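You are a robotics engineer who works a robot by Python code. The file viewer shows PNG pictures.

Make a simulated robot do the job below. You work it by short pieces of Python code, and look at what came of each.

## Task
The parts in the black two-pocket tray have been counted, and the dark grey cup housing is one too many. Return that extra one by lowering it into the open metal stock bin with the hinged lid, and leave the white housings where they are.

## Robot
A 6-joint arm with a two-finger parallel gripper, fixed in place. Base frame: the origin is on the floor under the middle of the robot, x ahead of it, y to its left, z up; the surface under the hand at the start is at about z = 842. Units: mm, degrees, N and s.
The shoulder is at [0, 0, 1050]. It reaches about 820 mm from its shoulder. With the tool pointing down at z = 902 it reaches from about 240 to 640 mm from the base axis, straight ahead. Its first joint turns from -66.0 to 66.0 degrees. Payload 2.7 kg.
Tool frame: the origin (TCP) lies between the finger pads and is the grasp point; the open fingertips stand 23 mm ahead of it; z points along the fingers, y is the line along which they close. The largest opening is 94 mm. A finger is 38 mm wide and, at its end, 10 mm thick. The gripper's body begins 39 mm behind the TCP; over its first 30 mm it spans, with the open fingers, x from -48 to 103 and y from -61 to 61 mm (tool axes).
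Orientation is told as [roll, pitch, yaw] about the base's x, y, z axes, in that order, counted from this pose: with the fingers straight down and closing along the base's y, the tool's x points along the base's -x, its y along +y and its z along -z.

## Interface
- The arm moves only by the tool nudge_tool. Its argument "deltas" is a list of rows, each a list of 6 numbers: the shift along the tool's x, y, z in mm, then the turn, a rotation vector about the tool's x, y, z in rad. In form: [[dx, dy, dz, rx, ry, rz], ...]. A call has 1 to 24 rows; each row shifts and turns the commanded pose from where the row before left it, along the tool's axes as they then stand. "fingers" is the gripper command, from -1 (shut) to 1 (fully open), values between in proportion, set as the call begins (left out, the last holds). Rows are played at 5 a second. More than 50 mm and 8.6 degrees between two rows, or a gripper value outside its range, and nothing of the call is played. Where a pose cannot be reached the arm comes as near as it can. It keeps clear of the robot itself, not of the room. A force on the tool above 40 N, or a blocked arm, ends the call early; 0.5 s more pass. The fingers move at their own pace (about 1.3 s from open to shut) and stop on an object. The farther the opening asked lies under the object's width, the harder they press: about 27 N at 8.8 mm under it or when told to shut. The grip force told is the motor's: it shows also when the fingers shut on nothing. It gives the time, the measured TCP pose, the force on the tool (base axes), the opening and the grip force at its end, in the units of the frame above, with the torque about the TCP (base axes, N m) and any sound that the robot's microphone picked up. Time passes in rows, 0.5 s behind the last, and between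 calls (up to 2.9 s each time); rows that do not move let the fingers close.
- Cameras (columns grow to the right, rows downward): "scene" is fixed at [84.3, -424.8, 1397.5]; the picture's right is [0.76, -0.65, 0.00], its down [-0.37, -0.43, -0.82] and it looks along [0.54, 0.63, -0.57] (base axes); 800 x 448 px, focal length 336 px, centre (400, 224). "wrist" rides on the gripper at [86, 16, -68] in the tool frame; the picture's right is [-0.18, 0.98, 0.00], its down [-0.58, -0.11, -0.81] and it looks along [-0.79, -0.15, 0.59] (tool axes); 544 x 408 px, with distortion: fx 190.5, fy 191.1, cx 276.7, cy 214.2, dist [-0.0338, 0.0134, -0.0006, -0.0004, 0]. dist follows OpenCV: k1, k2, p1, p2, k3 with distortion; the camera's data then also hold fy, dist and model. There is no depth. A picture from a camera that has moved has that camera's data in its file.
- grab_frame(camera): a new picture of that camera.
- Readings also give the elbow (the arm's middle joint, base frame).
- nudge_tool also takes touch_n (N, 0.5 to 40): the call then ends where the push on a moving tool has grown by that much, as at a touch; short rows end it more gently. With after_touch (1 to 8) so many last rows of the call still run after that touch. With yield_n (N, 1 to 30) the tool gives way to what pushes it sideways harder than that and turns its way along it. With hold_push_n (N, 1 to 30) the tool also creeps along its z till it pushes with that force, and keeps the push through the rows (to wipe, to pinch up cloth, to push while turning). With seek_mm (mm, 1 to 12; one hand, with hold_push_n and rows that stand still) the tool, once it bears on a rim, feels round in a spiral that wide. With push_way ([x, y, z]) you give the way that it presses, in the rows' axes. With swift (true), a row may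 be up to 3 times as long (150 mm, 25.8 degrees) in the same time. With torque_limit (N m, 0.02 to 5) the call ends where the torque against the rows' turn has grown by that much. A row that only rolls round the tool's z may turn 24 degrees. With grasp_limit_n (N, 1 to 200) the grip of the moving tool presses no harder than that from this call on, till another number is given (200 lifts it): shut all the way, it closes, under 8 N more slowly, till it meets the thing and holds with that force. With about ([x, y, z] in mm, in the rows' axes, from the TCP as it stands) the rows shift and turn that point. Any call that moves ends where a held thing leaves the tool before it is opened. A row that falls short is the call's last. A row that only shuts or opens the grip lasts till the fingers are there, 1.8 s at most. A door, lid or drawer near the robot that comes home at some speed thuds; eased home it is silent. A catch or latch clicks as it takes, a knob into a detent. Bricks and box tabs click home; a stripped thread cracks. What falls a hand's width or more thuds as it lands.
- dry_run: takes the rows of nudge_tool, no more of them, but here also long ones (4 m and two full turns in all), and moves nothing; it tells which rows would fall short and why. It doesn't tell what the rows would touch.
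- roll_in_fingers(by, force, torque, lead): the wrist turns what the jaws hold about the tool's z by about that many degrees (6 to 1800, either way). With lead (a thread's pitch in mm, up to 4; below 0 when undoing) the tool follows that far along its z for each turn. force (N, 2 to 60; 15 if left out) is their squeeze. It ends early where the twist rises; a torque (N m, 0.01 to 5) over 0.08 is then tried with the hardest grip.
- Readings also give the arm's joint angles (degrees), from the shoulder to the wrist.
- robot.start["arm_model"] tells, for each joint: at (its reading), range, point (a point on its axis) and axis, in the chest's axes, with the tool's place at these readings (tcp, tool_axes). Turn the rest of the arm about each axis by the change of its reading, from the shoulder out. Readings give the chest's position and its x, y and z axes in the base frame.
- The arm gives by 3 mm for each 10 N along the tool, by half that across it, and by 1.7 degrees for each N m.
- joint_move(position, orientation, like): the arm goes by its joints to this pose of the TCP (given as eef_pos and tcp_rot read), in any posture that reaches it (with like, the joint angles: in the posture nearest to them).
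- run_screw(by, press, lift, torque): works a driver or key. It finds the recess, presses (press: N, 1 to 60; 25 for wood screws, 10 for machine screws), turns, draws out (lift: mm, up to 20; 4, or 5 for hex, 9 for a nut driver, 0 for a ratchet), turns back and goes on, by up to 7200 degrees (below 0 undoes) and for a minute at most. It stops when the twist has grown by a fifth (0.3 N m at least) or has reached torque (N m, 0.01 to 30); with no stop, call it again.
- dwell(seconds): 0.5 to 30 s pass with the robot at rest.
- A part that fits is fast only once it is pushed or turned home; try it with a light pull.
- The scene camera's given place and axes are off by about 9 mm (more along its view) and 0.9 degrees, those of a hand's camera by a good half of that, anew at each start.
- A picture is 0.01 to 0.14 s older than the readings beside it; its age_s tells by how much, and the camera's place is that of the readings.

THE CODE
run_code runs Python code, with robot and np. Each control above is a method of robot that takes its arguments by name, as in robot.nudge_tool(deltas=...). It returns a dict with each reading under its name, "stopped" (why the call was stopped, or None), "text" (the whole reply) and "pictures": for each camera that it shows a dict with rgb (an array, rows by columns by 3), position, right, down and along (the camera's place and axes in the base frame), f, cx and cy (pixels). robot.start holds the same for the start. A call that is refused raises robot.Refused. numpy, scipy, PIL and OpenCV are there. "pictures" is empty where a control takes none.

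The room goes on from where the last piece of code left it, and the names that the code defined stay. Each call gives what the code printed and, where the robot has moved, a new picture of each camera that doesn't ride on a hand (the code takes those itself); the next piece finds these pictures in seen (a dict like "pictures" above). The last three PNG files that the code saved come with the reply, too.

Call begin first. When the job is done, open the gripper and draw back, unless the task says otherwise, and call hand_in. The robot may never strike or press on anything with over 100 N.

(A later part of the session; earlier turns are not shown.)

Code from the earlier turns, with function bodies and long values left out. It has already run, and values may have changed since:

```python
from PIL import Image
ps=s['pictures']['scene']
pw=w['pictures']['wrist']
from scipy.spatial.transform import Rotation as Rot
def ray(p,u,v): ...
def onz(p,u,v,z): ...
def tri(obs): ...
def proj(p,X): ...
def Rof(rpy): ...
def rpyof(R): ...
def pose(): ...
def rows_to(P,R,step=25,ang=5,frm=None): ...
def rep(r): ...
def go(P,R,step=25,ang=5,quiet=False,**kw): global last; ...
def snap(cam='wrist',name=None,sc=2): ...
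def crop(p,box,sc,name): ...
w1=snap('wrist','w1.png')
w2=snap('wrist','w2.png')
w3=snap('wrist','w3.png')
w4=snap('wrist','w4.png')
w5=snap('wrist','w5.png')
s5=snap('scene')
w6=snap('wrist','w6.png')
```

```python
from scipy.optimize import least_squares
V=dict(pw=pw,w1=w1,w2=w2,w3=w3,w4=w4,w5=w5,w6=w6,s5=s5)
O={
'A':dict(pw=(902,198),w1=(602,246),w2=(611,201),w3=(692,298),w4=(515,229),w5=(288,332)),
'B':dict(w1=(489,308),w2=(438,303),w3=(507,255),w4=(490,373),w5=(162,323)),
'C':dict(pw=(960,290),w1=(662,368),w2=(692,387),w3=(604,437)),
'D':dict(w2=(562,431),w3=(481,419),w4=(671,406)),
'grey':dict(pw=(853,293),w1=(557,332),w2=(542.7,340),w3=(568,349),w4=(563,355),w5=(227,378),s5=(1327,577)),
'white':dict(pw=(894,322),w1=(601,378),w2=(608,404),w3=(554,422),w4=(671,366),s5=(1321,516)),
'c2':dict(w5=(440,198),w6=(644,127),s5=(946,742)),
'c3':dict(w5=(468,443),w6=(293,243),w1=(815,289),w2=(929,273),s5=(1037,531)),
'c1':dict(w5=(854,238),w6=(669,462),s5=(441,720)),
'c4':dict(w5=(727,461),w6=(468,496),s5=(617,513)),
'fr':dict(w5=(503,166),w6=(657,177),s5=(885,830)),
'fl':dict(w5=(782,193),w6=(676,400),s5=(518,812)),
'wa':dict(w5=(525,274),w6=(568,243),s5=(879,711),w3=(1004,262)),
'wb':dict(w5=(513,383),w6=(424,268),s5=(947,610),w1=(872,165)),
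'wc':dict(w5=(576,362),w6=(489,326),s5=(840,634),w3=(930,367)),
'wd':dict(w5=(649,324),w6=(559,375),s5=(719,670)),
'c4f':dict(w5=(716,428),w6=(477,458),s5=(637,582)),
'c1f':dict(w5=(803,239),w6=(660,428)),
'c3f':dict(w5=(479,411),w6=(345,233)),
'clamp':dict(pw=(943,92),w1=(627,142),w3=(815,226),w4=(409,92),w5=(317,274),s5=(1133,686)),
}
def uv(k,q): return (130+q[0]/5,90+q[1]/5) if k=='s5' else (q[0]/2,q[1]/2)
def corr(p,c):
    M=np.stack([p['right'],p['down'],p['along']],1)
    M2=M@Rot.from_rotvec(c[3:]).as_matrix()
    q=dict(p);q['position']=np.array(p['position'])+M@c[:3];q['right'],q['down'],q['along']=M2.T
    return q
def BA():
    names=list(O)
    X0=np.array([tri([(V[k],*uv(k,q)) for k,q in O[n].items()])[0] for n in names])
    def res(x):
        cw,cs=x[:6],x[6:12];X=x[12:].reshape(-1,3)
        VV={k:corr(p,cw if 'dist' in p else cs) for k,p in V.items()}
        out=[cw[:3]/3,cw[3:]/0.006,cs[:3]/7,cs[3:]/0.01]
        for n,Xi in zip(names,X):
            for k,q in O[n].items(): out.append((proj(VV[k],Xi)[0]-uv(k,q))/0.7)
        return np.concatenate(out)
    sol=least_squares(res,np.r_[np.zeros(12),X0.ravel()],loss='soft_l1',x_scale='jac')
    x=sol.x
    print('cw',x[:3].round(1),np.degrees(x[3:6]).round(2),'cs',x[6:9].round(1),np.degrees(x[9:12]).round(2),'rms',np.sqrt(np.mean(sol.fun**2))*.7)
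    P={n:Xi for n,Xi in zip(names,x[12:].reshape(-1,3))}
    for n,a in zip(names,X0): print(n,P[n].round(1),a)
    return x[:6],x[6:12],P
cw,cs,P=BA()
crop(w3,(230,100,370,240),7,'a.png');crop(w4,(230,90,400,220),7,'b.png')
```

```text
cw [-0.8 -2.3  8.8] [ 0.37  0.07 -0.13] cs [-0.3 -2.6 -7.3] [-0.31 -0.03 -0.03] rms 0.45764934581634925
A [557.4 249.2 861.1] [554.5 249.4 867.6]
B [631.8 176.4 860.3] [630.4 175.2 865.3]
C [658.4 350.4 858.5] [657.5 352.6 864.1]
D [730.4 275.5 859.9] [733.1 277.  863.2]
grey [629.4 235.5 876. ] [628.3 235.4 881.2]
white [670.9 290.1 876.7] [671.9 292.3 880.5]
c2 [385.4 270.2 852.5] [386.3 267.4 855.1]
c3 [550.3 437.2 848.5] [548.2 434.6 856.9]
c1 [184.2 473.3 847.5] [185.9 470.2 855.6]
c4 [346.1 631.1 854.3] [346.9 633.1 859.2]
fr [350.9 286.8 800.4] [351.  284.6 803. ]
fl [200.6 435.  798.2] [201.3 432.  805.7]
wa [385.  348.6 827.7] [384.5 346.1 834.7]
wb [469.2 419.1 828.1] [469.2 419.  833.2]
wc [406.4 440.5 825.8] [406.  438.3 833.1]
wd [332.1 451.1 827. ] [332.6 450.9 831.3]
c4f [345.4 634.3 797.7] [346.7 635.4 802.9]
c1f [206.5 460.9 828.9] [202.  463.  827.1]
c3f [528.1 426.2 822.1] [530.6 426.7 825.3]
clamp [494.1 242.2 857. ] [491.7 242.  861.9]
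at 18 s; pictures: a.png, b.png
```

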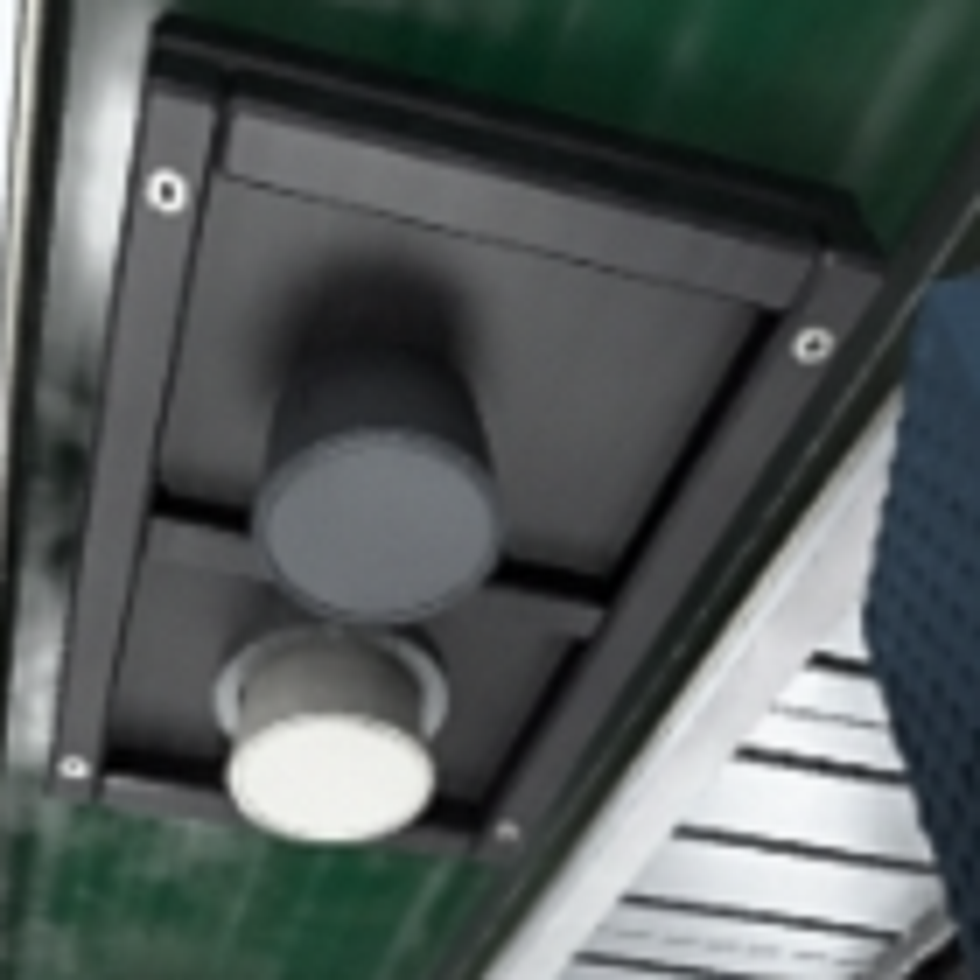

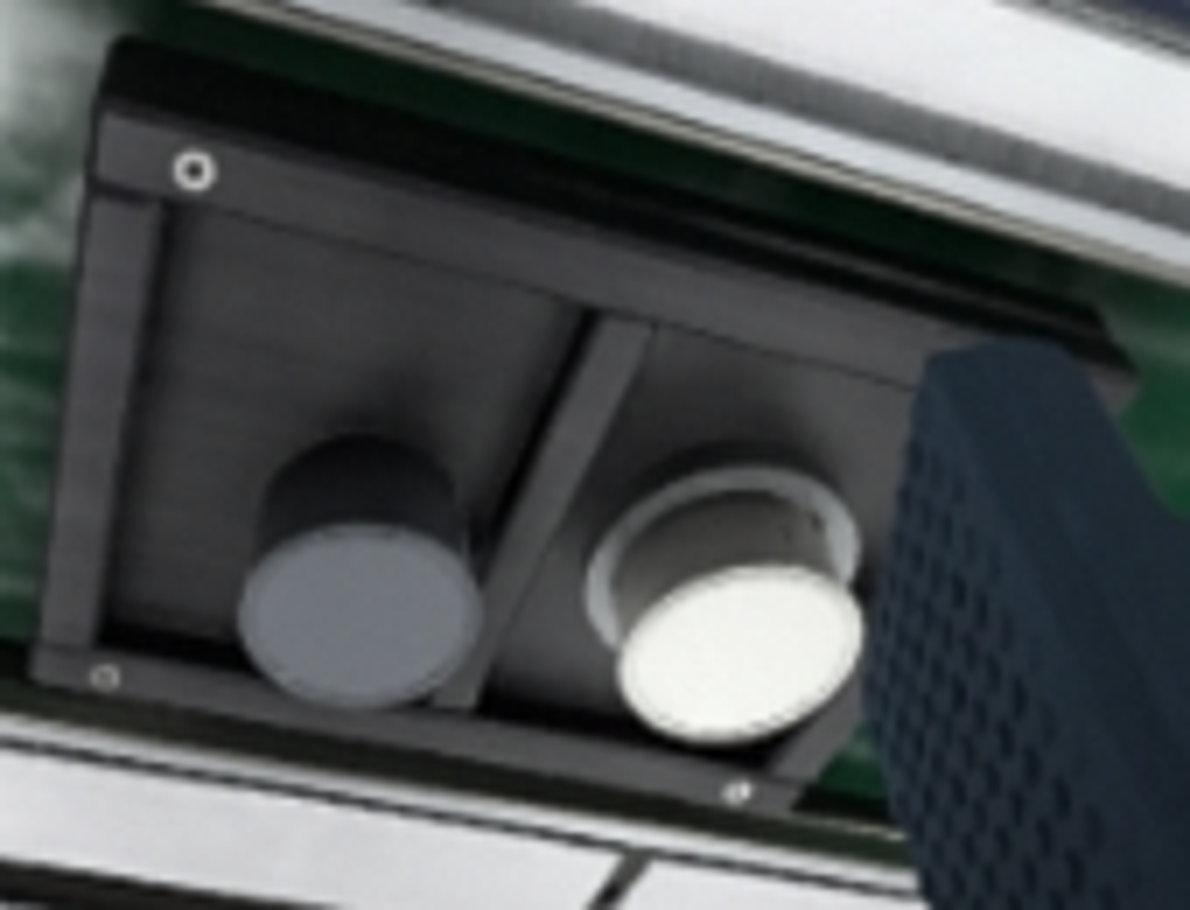

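```python
p_,R_=pose()
tips=np.array([[19,-46.9,23],[-19,-46.9,23],[19,46.9,23],[-19,46.9,23]])
print(proj(w6,p_+tips@R_.T)*2); print(proj(corr(w6,cw),p_+tips@R_.T)*2)
sc=corr(s5,cs)
# lid top corners: lie in planes through c1 / c4 across the hinge
vv=np.array([.703,.711,0])
for q,c in (((148,188),P['c1']),((362,70),P['c4'])):
    o,d=ray(sc,*uv('s5',q)); t=((c-o)@vv)/(d@vv); print('lid',(o+t*d).round(0))
for lean in (10,12,14,16):
    print(lean,robot.dry_run(deltas=rows_to([626,233,884],Rof([0,-lean,40]),step=50,ang=8))['text'])
for lean in (14,):
    print(lean,robot.dry_run(deltas=rows_to([354,530,836],Rof([0,-lean,47]),step=50,ang=8))['text'])
crop(w6,(140,120,420,280),5,'a.png')
```

```text
[[380.76056359 332.86064594]
 [434.61064334 410.9839134 ]
 [705.23852864 281.4964049 ]
 [690.88150789 379.62751491]]
[[369.26816024 335.33020056]
 [428.70171931 418.48462802]
 [722.34213622 280.355604  ]
 [702.68134343 386.17985875]]
lid [ 155.  502. 1148.]
lid [ 291.  686. 1139.]
10 every row is in reach
12 every row is in reach
14 every row is in reach
16 every row is in reach
14 every row is in reach
at 18 s; pictures: scene, a.png
```

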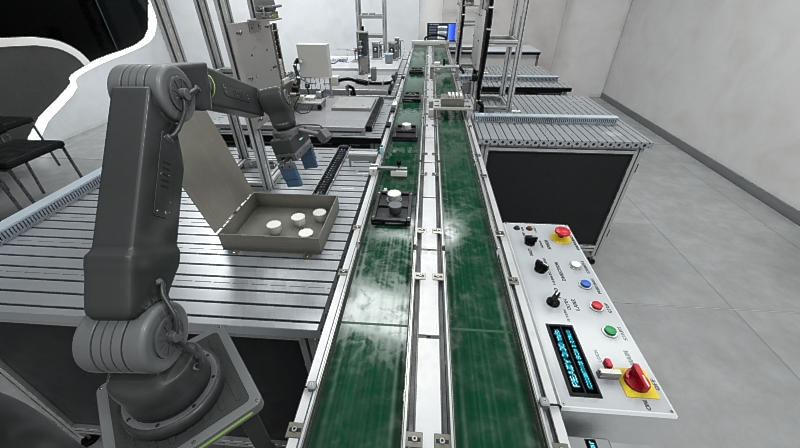

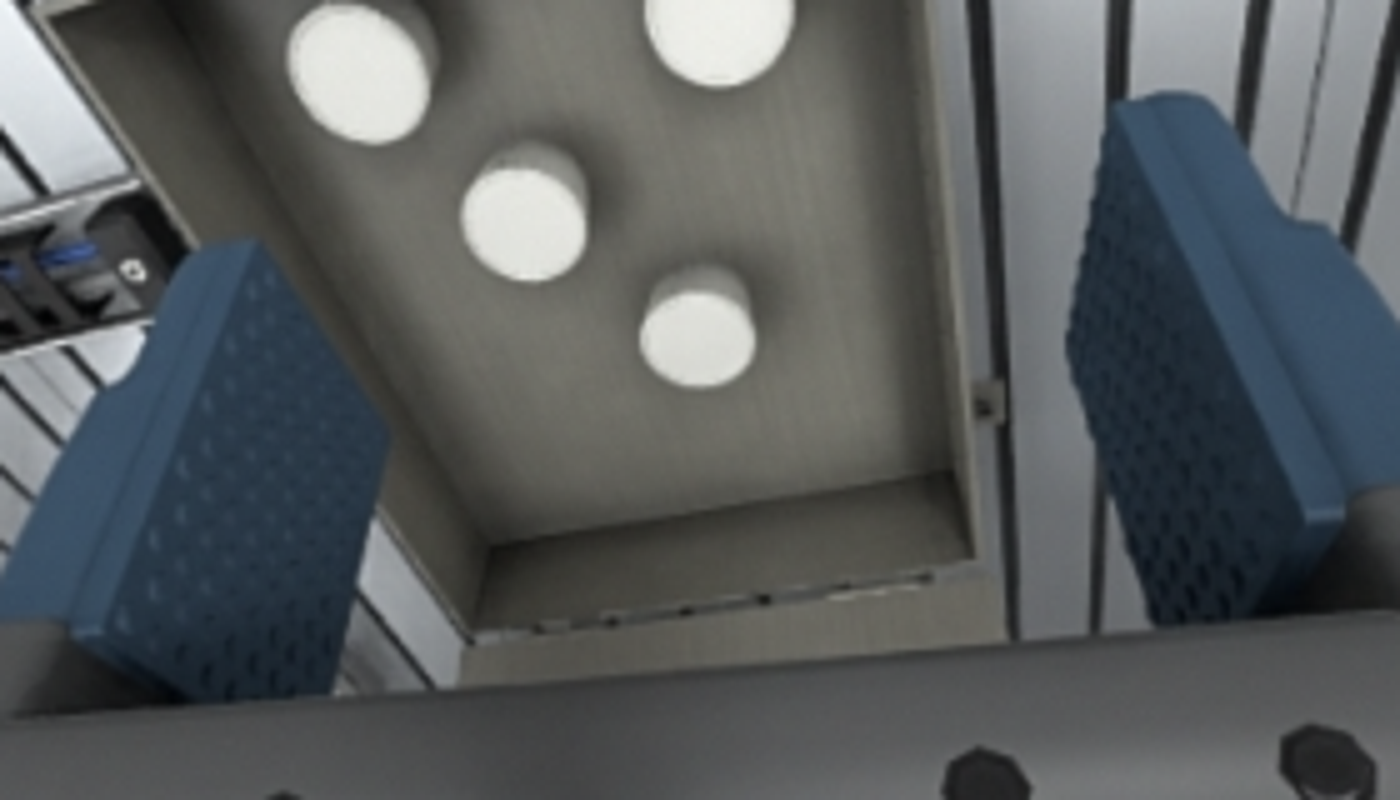

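```python
r=go([470,250,1040],Rof([0,0,70]))
Rg=Rof([0,-13,42])
r=go([600,212,990],Rg)
w7=snap('wrist')
r=go([620,227,935],Rg,step=15)
w8=snap('wrist','w8.png')
crop(w7,(210,60,370,220),6,'a.png')
crop(w8,(190,70,390,250),5,'b.png')
```

```text
{'stopped': None, 'time': 21.1, 'eef_pos': [467.8, 249.9, 1040.7], 'tcp_rot': [-0.1, 0.3, 70.3], 'wrist_force': [0.4, -0.1, 0.0], 'wrist_torque': [0.04, -0.02, -0.01], 'gripper_width': 93.8, 'grip_force': 0.1, 'joint angles': [-33.5, 37.5, 0.0, 71.1, -0.3, 71.7, -36.7]}
{'stopped': None, 'time': 23.0, 'eef_pos': [601.0, 212.8, 990.0], 'tcp_rot': [0.0, -13.1, 41.8], 'wrist_force': [0.1, 0.2, -0.5], 'wrist_torque': [-0.01, -0.02, -0.01], 'gripper_width': 93.8, 'grip_force': 0.1, 'joint angles': [-22.6, 56.5, 0.0, 46.0, 4.7, 65.2, -20.9]}
{'stopped': None, 'time': 24.2, 'eef_pos': [619.7, 226.6, 935.4], 'tcp_rot': [-0.1, -13.0, 42.1], 'wrist_force': [-0.4, 0.5, -0.2], 'wrist_torque': [0.02, -0.04, -0.02], 'gripper_width': 93.8, 'grip_force': 0.1, 'joint angles': [-23.2, 66.7, 0.0, 36.4, 4.6, 64.6, -20.3]}
at 24 s; pictures: scene, w8.png, a.png, b.png
```

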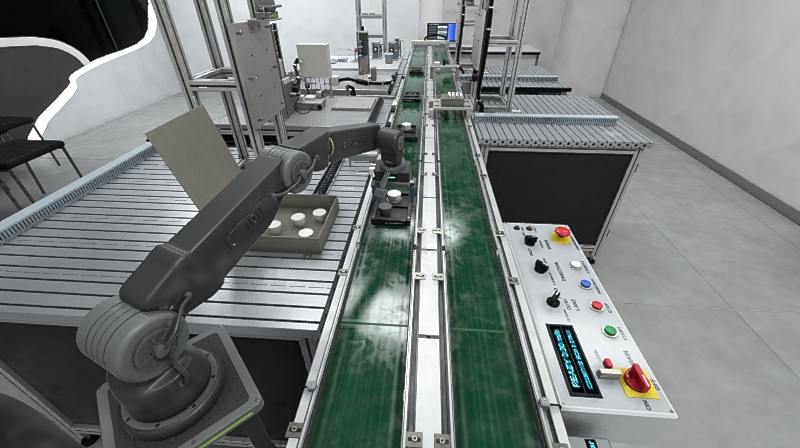

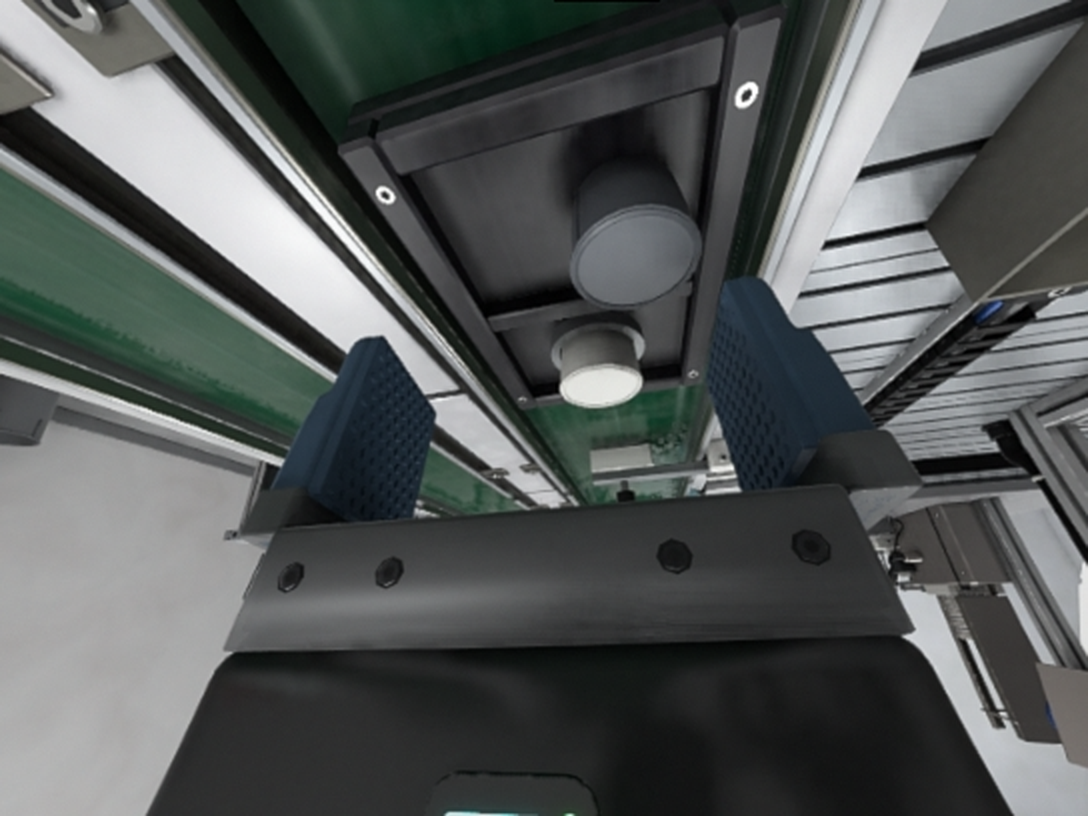

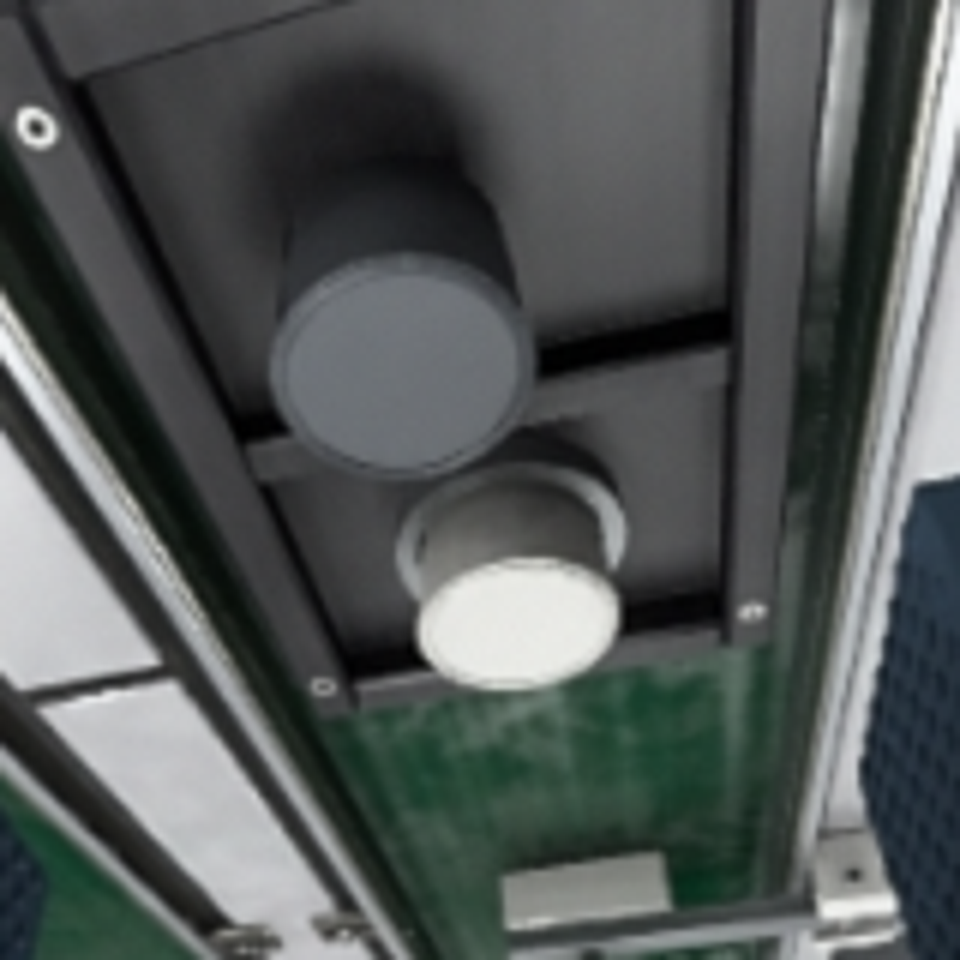

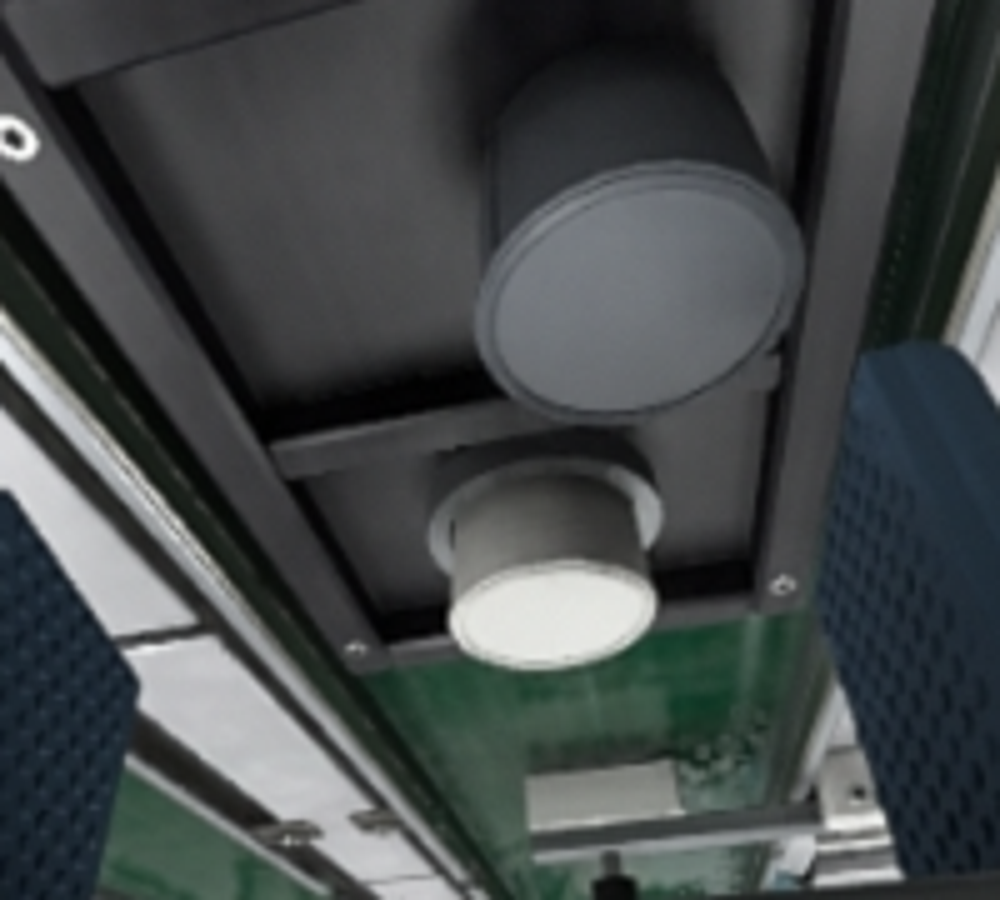

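```python
last=robot.dwell(seconds=2); rep(last)
w9=snap('wrist','w9.png'); s9=snap('scene')
print(np.abs(w9['rgb'].astype(int)-w8['rgb'].astype(int))[60:170,270:360].mean())
im=Image.new('RGB',(1280,800))
for i,p in enumerate((s5,s9)):
    im.paste(Image.fromarray(p['rgb']).crop((355,140,435,240)).resize((640,800),Image.BICUBIC),(640*i,0))
im.save('a.png')
for p,(u,v) in ((w7,(210+404/6,60+365/6)),(w8,(190+639/5,70+292/5))):
    print(onz(corr(p,cw),u,v,877).round(1))
```

```text
{'stopped': None, 'time': 26.2, 'eef_pos': [619.6, 226.4, 935.2], 'tcp_rot': [-0.1, -13.1, 42.1], 'wrist_force': [-0.5, 0.0, 0.4], 'wrist_torque': [0.01, 0.03, -0.03], 'gripper_width': 93.8, 'grip_force': 0.0, 'joint angles': [-23.2, 66.6, 0.0, 36.6, 4.6, 64.5, -20.4]}
4.31979797979798
[630.2 236.  877. ]
[602.  250.6 877. ]
at 26 s; pictures: scene, w9.png, a.png
```

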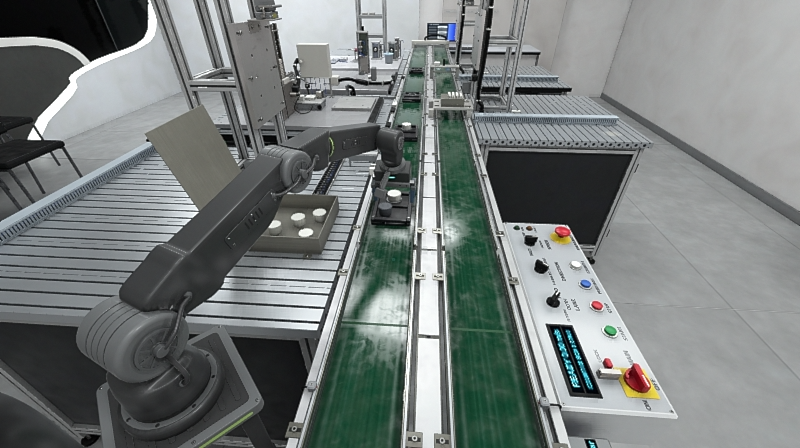

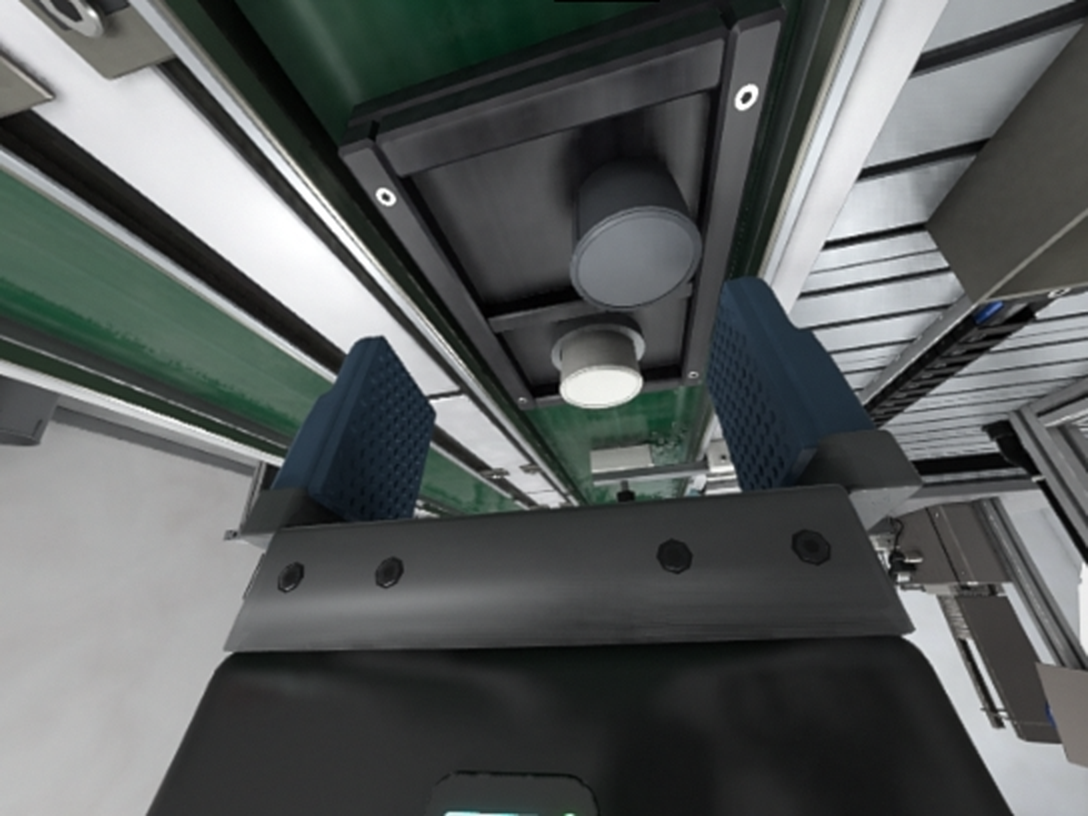

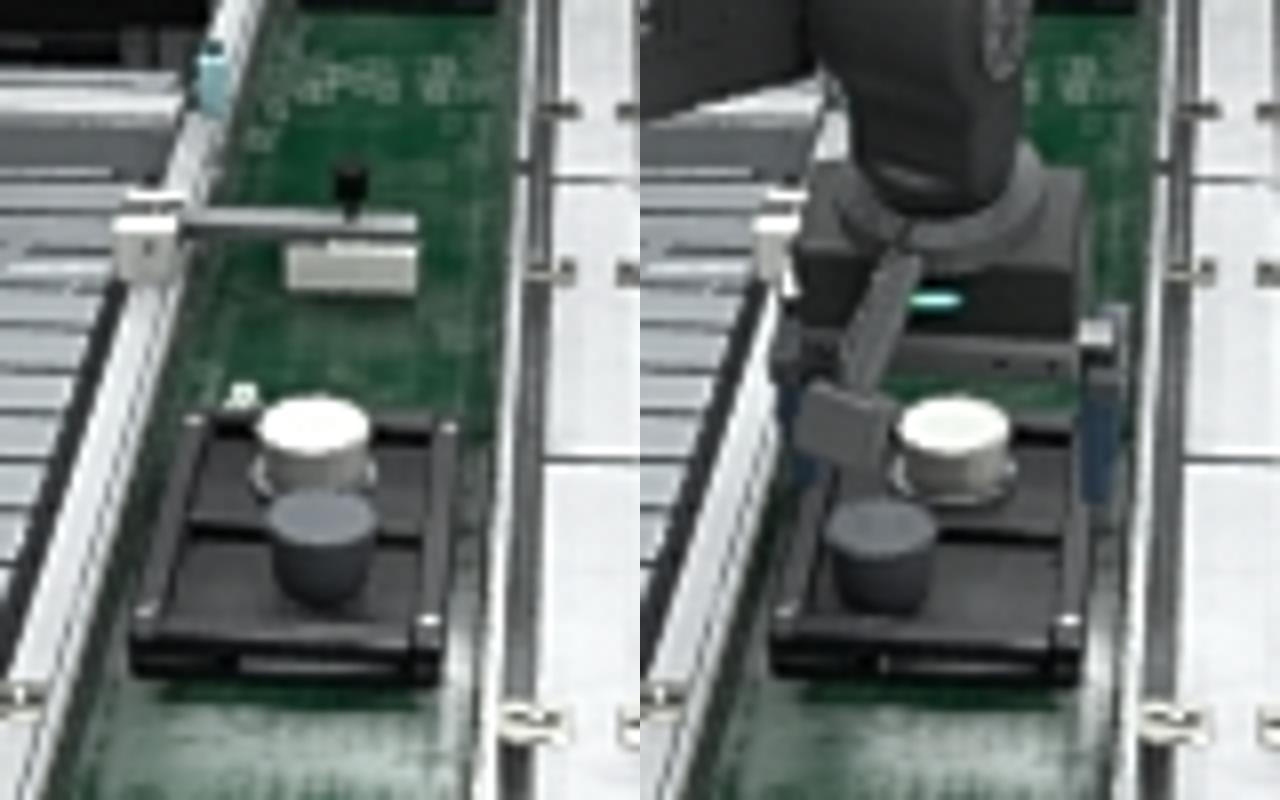

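```python
r=go([596,262,940],Rof([0,-8,5]),step=15)
w10=snap('wrist','w10.png')
r=go([612,232,940],Rof([0,-6,75]),step=15)
w11=snap('wrist','w11.png')
w7_=Image.fromarray(w7['rgb']).resize((1088,816),Image.LANCZOS).save('w7.png')
```

```text
{'stopped': None, 'time': 28.2, 'eef_pos': [596.6, 262.3, 939.1], 'tcp_rot': [-0.1, -8.1, 4.9], 'wrist_force': [0.3, 0.1, -0.4], 'wrist_torque': [0.03, 0.01, -0.01], 'gripper_width': 93.8, 'grip_force': 0.0, 'joint angles': [-29.0, 67.9, 0.0, 33.8, -3.5, 71.0, 24.9]}
{'stopped': None, 'time': 31.6, 'eef_pos': [610.1, 232.3, 940.1], 'tcp_rot': [0.1, -6.0, 70.6], 'wrist_force': [-0.2, -0.1, 0.0], 'wrist_torque': [0.01, 0.0, -0.02], 'gripper_width': 93.8, 'grip_force': 0.2, 'joint angles': [-24.0, 77.2, 0.0, 13.8, 4.5, 84.8, -46.7]}
at 32 s; pictures: scene, w10.png, w11.png, w7.png
```

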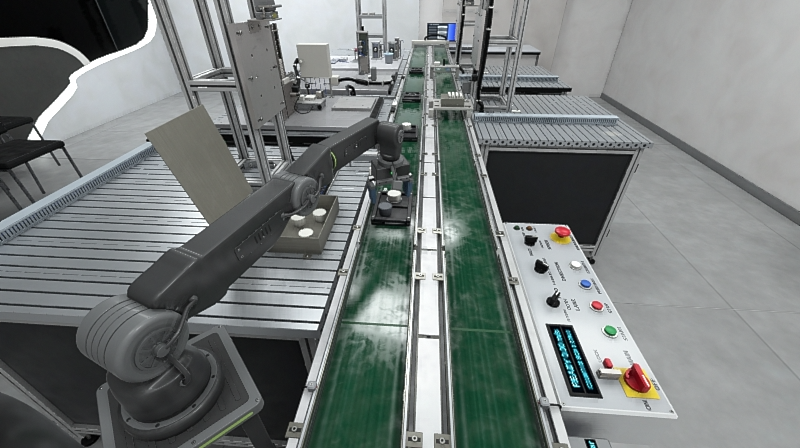

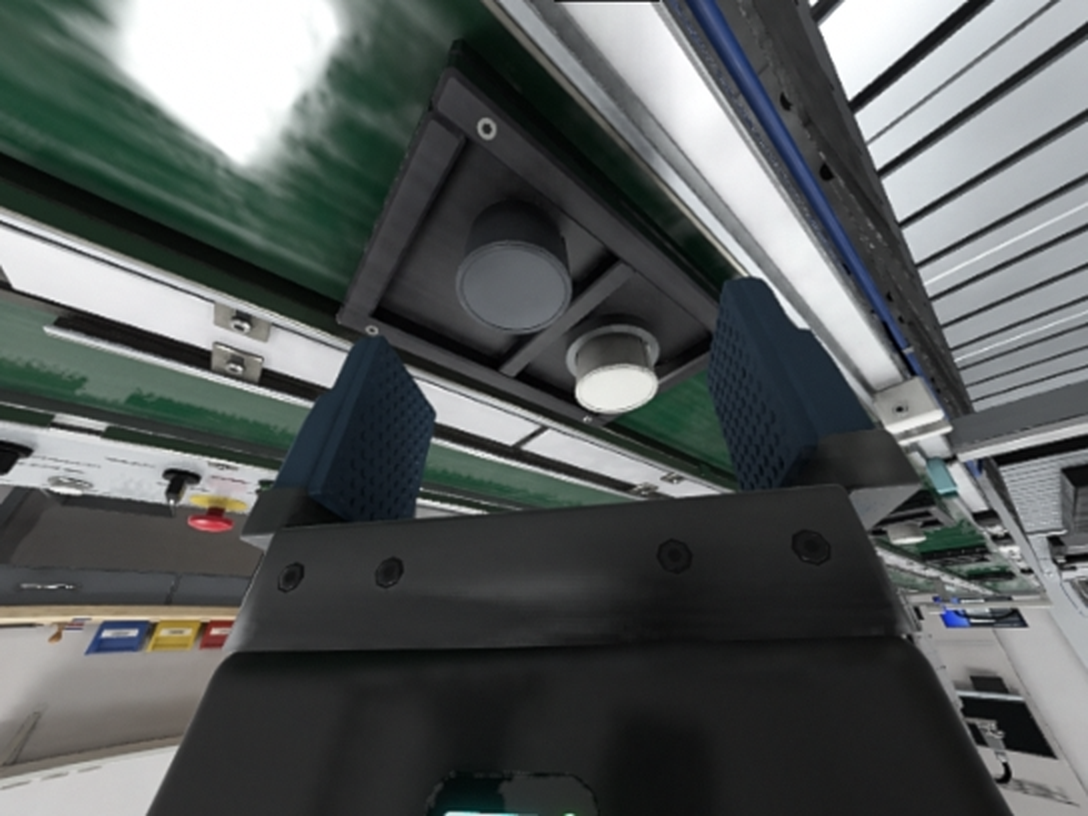

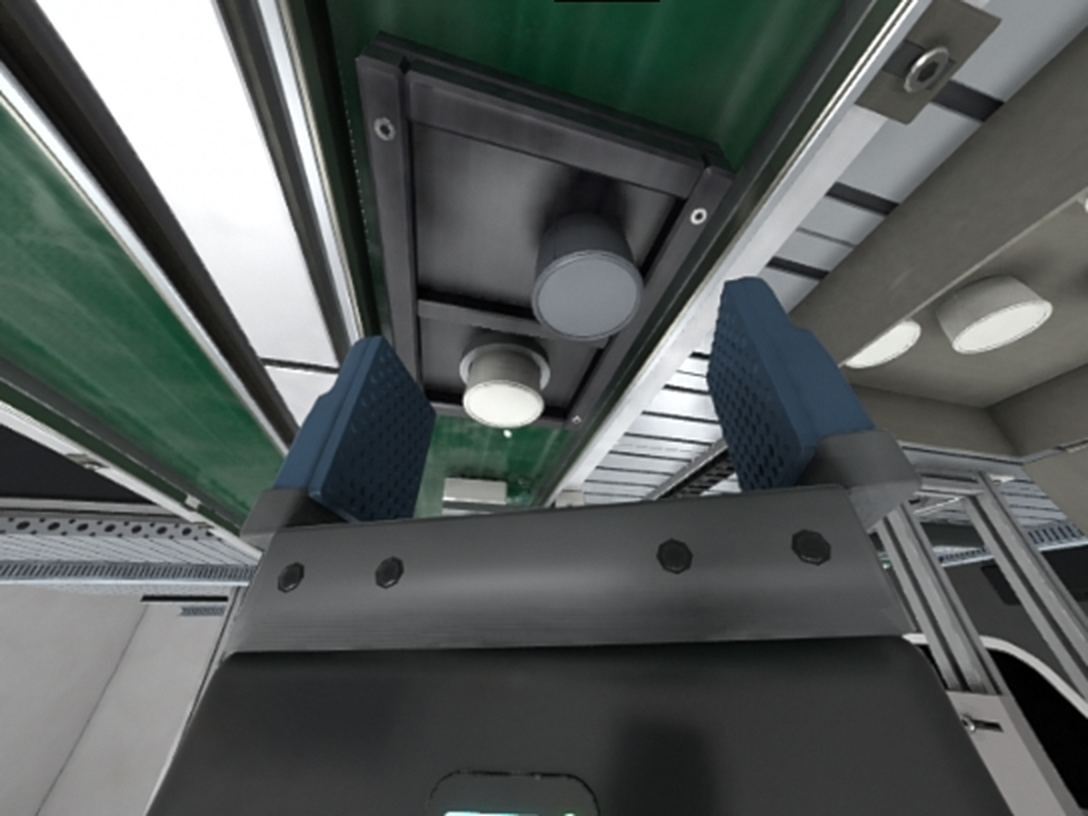

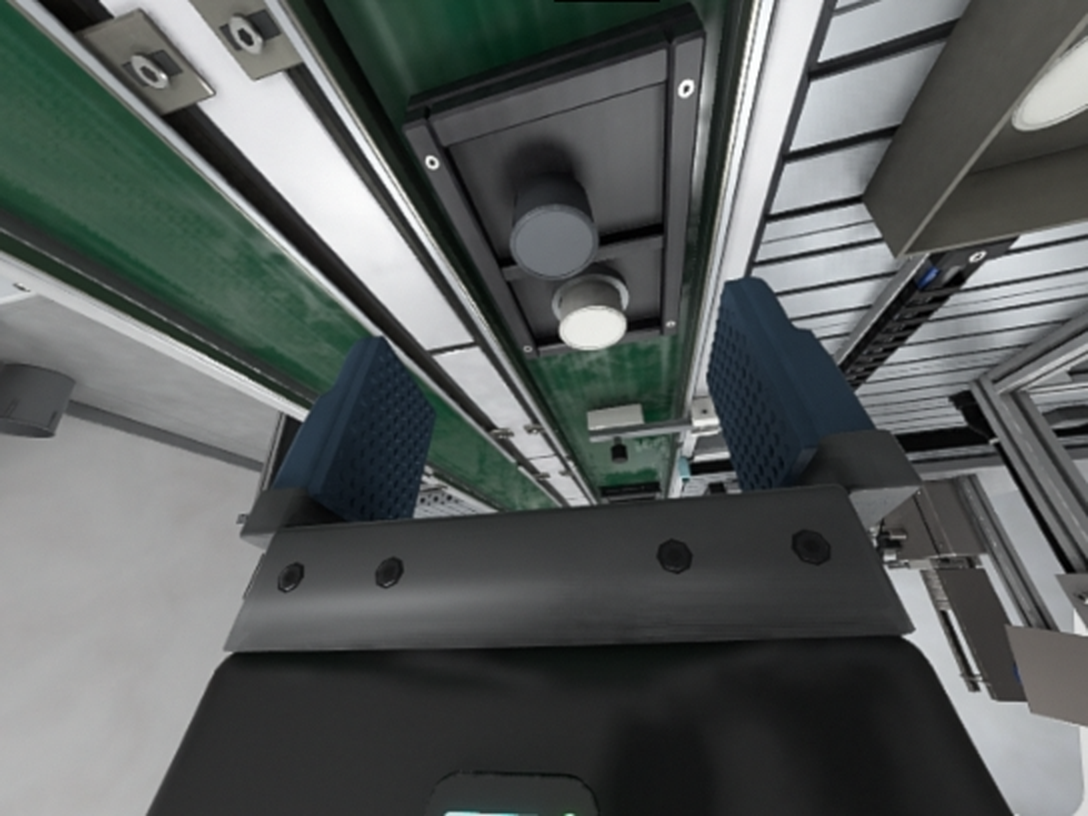

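```python
V.update(w7=w7,w9=w9,w10=w10,w11=w11)
O['A'].update(w7=(686,88),w9=(746,97),w10=(486,128),w11=(698,216))
O['B'].update(w7=(432,162),w9=(385,197),w10=(372,330),w11=(384,128))
O['C'].update(w7=(671,324),w9=(693,375),w11=(576,420))
O['D'].update(w7=(528,349),w9=(522,401),w10=(588,418))
O['grey'].update(w7=(554.7,241.7))
O['white'].update(w7=(593,328),w9=(601,386),w10=(617,389),w11=(503,404))
O['g2']=dict(w9=(635.6,257.5),w10=(514,286),w11=(587,295))
O['divL']=dict(w9=(692,288),w10=(626,267),w7=(663,241))
O['divR']=dict(w9=(492,324),w10=(507,372),w7=(504,274),w11=(419,308))
for k in ('c1f','c3f'): O.pop(k,None)
tipuv=np.array([[382,335],[436,412],[724.8,280],[707,378]])/2
tipW=p_+tips@R_.T
def BA():
    names=list(O)
    X0=np.array([tri([(V[k],*uv(k,q)) for k,q in O[n].items()])[0] for n in names])
    def res(x):
        cw,cs=x[:6],x[6:12];X=x[12:].reshape(-1,3)
        VV={k:corr(p,cw if 'dist' in p else cs) for k,p in V.items()}
        out=[cw[:3]/3,cw[3:]/0.006,cs[:3]/7,cs[3:]/0.01,((proj(VV['w6'],tipW)-tipuv)/2).ravel()]
        for n,Xi in zip(names,X):
            for k,q in O[n].items(): out.append((proj(VV[k],Xi)[0]-uv(k,q))/0.7)
        return np.concatenate(out)
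    sol=least_squares(res,np.r_[np.zeros(12),X0.ravel()],loss='soft_l1',x_scale='jac')
    x=sol.x
    print('cw',x[:3].round(1),np.degrees(x[3:6]).round(2),'cs',x[6:9].round(1),np.degrees(x[9:12]).round(2),'rms',np.sqrt(np.mean(sol.fun**2))*.7)
    P={n:Xi for n,Xi in zip(names,x[12:].reshape(-1,3))}
    for n,a in zip(names,X0): print(n,P[n].round(1),a)
    return x[:6],x[6:12],P
cw,cs,P=BA()
from PIL import ImageDraw
def circ(c,r): 
    t=np.linspace(0,2*np.pi,40); return np.array(c)+np.stack([r*np.cos(t),r*np.sin(t),0*t],1)
def overlay(p,ptsl,box,sc,gam=0.6):
    a=(255*(p['rgb']/255.)**gam).astype(np.uint8)
    im=Image.fromarray(a).crop(box); im=im.resize((im.width*sc,im.height*sc),Image.BICUBIC); d=ImageDraw.Draw(im)
    for pts in ptsl:
        q=(proj(corr(p,cw if 'dist' in p else cs),pts)-box[:2])*sc
        for x,y in q: d.ellipse((x-1.2,y-1.2,x+1.2,y+1.2),fill=(255,0,0))
    return im
g=P['g2']
im=Image.new('RGB',(1620,660))
for i,(p,b) in enumerate(((w9,(272,60,362,170)),(w10,(212,75,302,185)),(w11,(248,80,338,190)))):
    im.paste(overlay(p,[circ(g,20),circ(g-[0,0,28],20)],b,6),(540*i,0))
im.save('a.png')
```

```text
cw [-1.4  0.1  5.3] [0.18 0.1  0.  ] cs [-0.4 -3.9 -9. ] [-0.19 -0.04  0.15] rms 0.45481176943320034
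A [557.3 249.  865.5] [554.3 249.2 866.6]
B [631.7 175.6 864.4] [630.3 174.6 864.6]
C [657.5 349.5 864.5] [657.2 352.7 864. ]
D [730.8 275.3 864.5] [732.7 276.8 863.7]
grey [629.5 235.2 880. ] [628.2 235.3 881.1]
white [671.3 289.9 881.2] [672.  292.2 880.4]
c2 [385.3 270.3 857.2] [386.3 267.4 855.1]
c3 [549.9 436.5 853.8] [548.2 434.6 856.9]
c1 [184.8 473.2 853.2] [185.9 470.2 855.6]
c4 [346.5 630.5 860.3] [346.9 633.1 859.2]
fr [350.9 287.2 805.6] [351.  284.6 803. ]
fl [201.1 435.2 803.8] [201.3 432.  805.7]
wa [384.9 348.6 832.7] [384.5 346.1 834.7]
wb [469.  418.8 833.4] [469.2 419.  833.2]
wc [406.4 440.3 831.1] [406.  438.3 833.1]
wd [332.3 451.  832.4] [332.6 450.9 831.3]
c4f [345.8 633.6 804.1] [346.7 635.4 802.9]
clamp [493.8 242.2 861.1] [491.7 242.  861.9]
g2 [601.7 249.  879.6] [599.9 249.9 878.5]
divL [610.2 292.2 865.2] [608.2 294.  864.4]
divR [676.3 230.5 861.2] [676.9 230.6 859.6]
at 32 s; pictures: a.png
```

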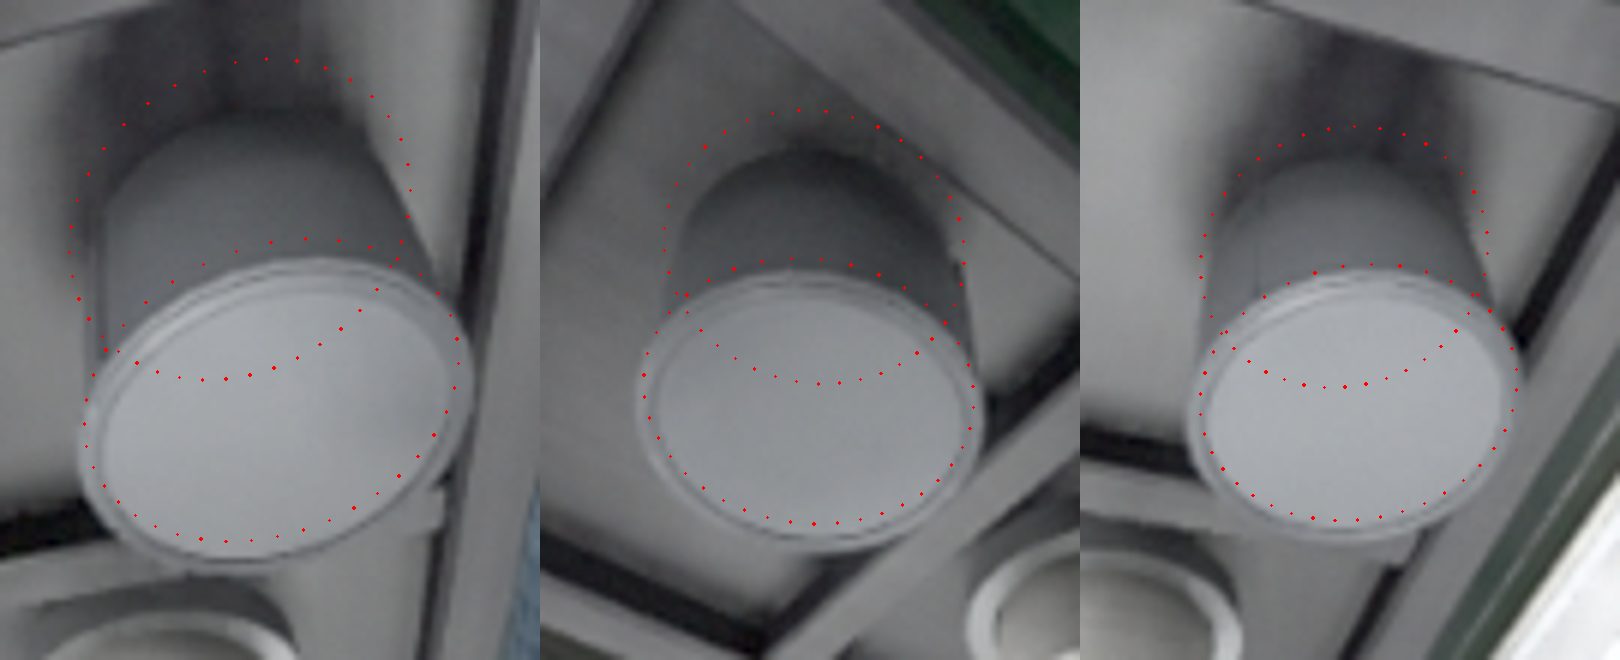

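```python
E=[(w9,(272,60),0,[(315,256),(473,375),(250,573),(78,445),(400,512),(150,318),(430,283),(110,525)],[(280,112),(120,190),(200,128),(350,125)]),
(w10,(212,75),540,[(800,270),(985,415),(820,552),(636,400),(940,315),(690,508),(930,515),(680,310)],[(810,150),(700,205),(930,205)]),
(w11,(248,80),1080,[(1365,267),(1526,395),(1350,544),(1187,420),(1250,308),(1480,305),(1470,500),(1230,505)],[(1350,160),(1245,205),(1445,200)])]
def res(x):
    out=[]
    for p,b,off,top,bot in E:
        q=corr(p,cw)
        for u,v in top: out.append(np.linalg.norm(onz(q,b[0]+(u-off)/6,b[1]+v/6,x[2])[:2]-x[:2])-x[3])
        for u,v in bot: out.append(np.linalg.norm(onz(q,b[0]+(u-off)/6,b[1]+v/6,x[4])[:2]-x[:2])-x[5])
    return np.array(out)
sol=least_squares(res,[601,249,880,20,852,18]);print(sol.x.round(1),sol.fun.round(1))
# tray frame
mid=(P['A']+P['B'])/2; ta=((P['C']+P['D'])/2-mid); ta[2]=0; ta/=np.linalg.norm(ta); tl=np.array([-ta[1],ta[0],0])
def tf(X): d=np.array(X)-mid; return np.array([d@ta,d@tl,X[2]]).round(1)
print(np.degrees(np.arctan2(ta[1],ta[0])),tf(sol.x[:3]),tf(P['white']),tf(P['divL']),tf(P['divR']))
q=corr(w9,cw)
for n,(u,v) in dict(inL1=(720,86),inL2=(692,285),nearin1=(400,176),nearin2=(716,84),outL=(781,16),div1=(490,320),div2=(497,331)).items(): print(n,tf(onz(q,u/2,v/2,864)))
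overlay(w10,[],(150,20,350,220),5,0.5).save('a.png')
overlay(w9,[],(160,0,400,220),5,0.5).save('b.png')
```

```text
[602.2 249.3 882.6  21.3 856.4  18.5] [-0.3 -0.1  0.7 -0.5  0.3 -0.5  0.3 -0.4 -0.3 -0.3 -0.4  0.4 -0.1 -0.4
  0.5 -0.3  0.4  0.3 -0.5 -0.1  0.  -0.4  0.3  0.9 -0.2 -0.2  0.   0.5
  0.2 -0.3 -0.4  0.5  0.4 -0.2]
45.1267179676798 [ 31.7  20.6 882.6] [1.092e+02 3.000e-01 8.812e+02] [ 67.7  45.2 865.2] [ 70.6 -45.1 861.2]
inL1 [ -3.   46.2 864. ]
inL2 [ 67.2  45.5 864. ]
nearin1 [ -3.5 -44.1 864. ]
nearin2 [ -3.7  45.1 864. ]
outL [-13.   57.4 864. ]
div1 [ 64.7 -43.  864. ]
div2 [ 72.9 -42.8 864. ]
at 32 s; pictures: a.png, b.png
```

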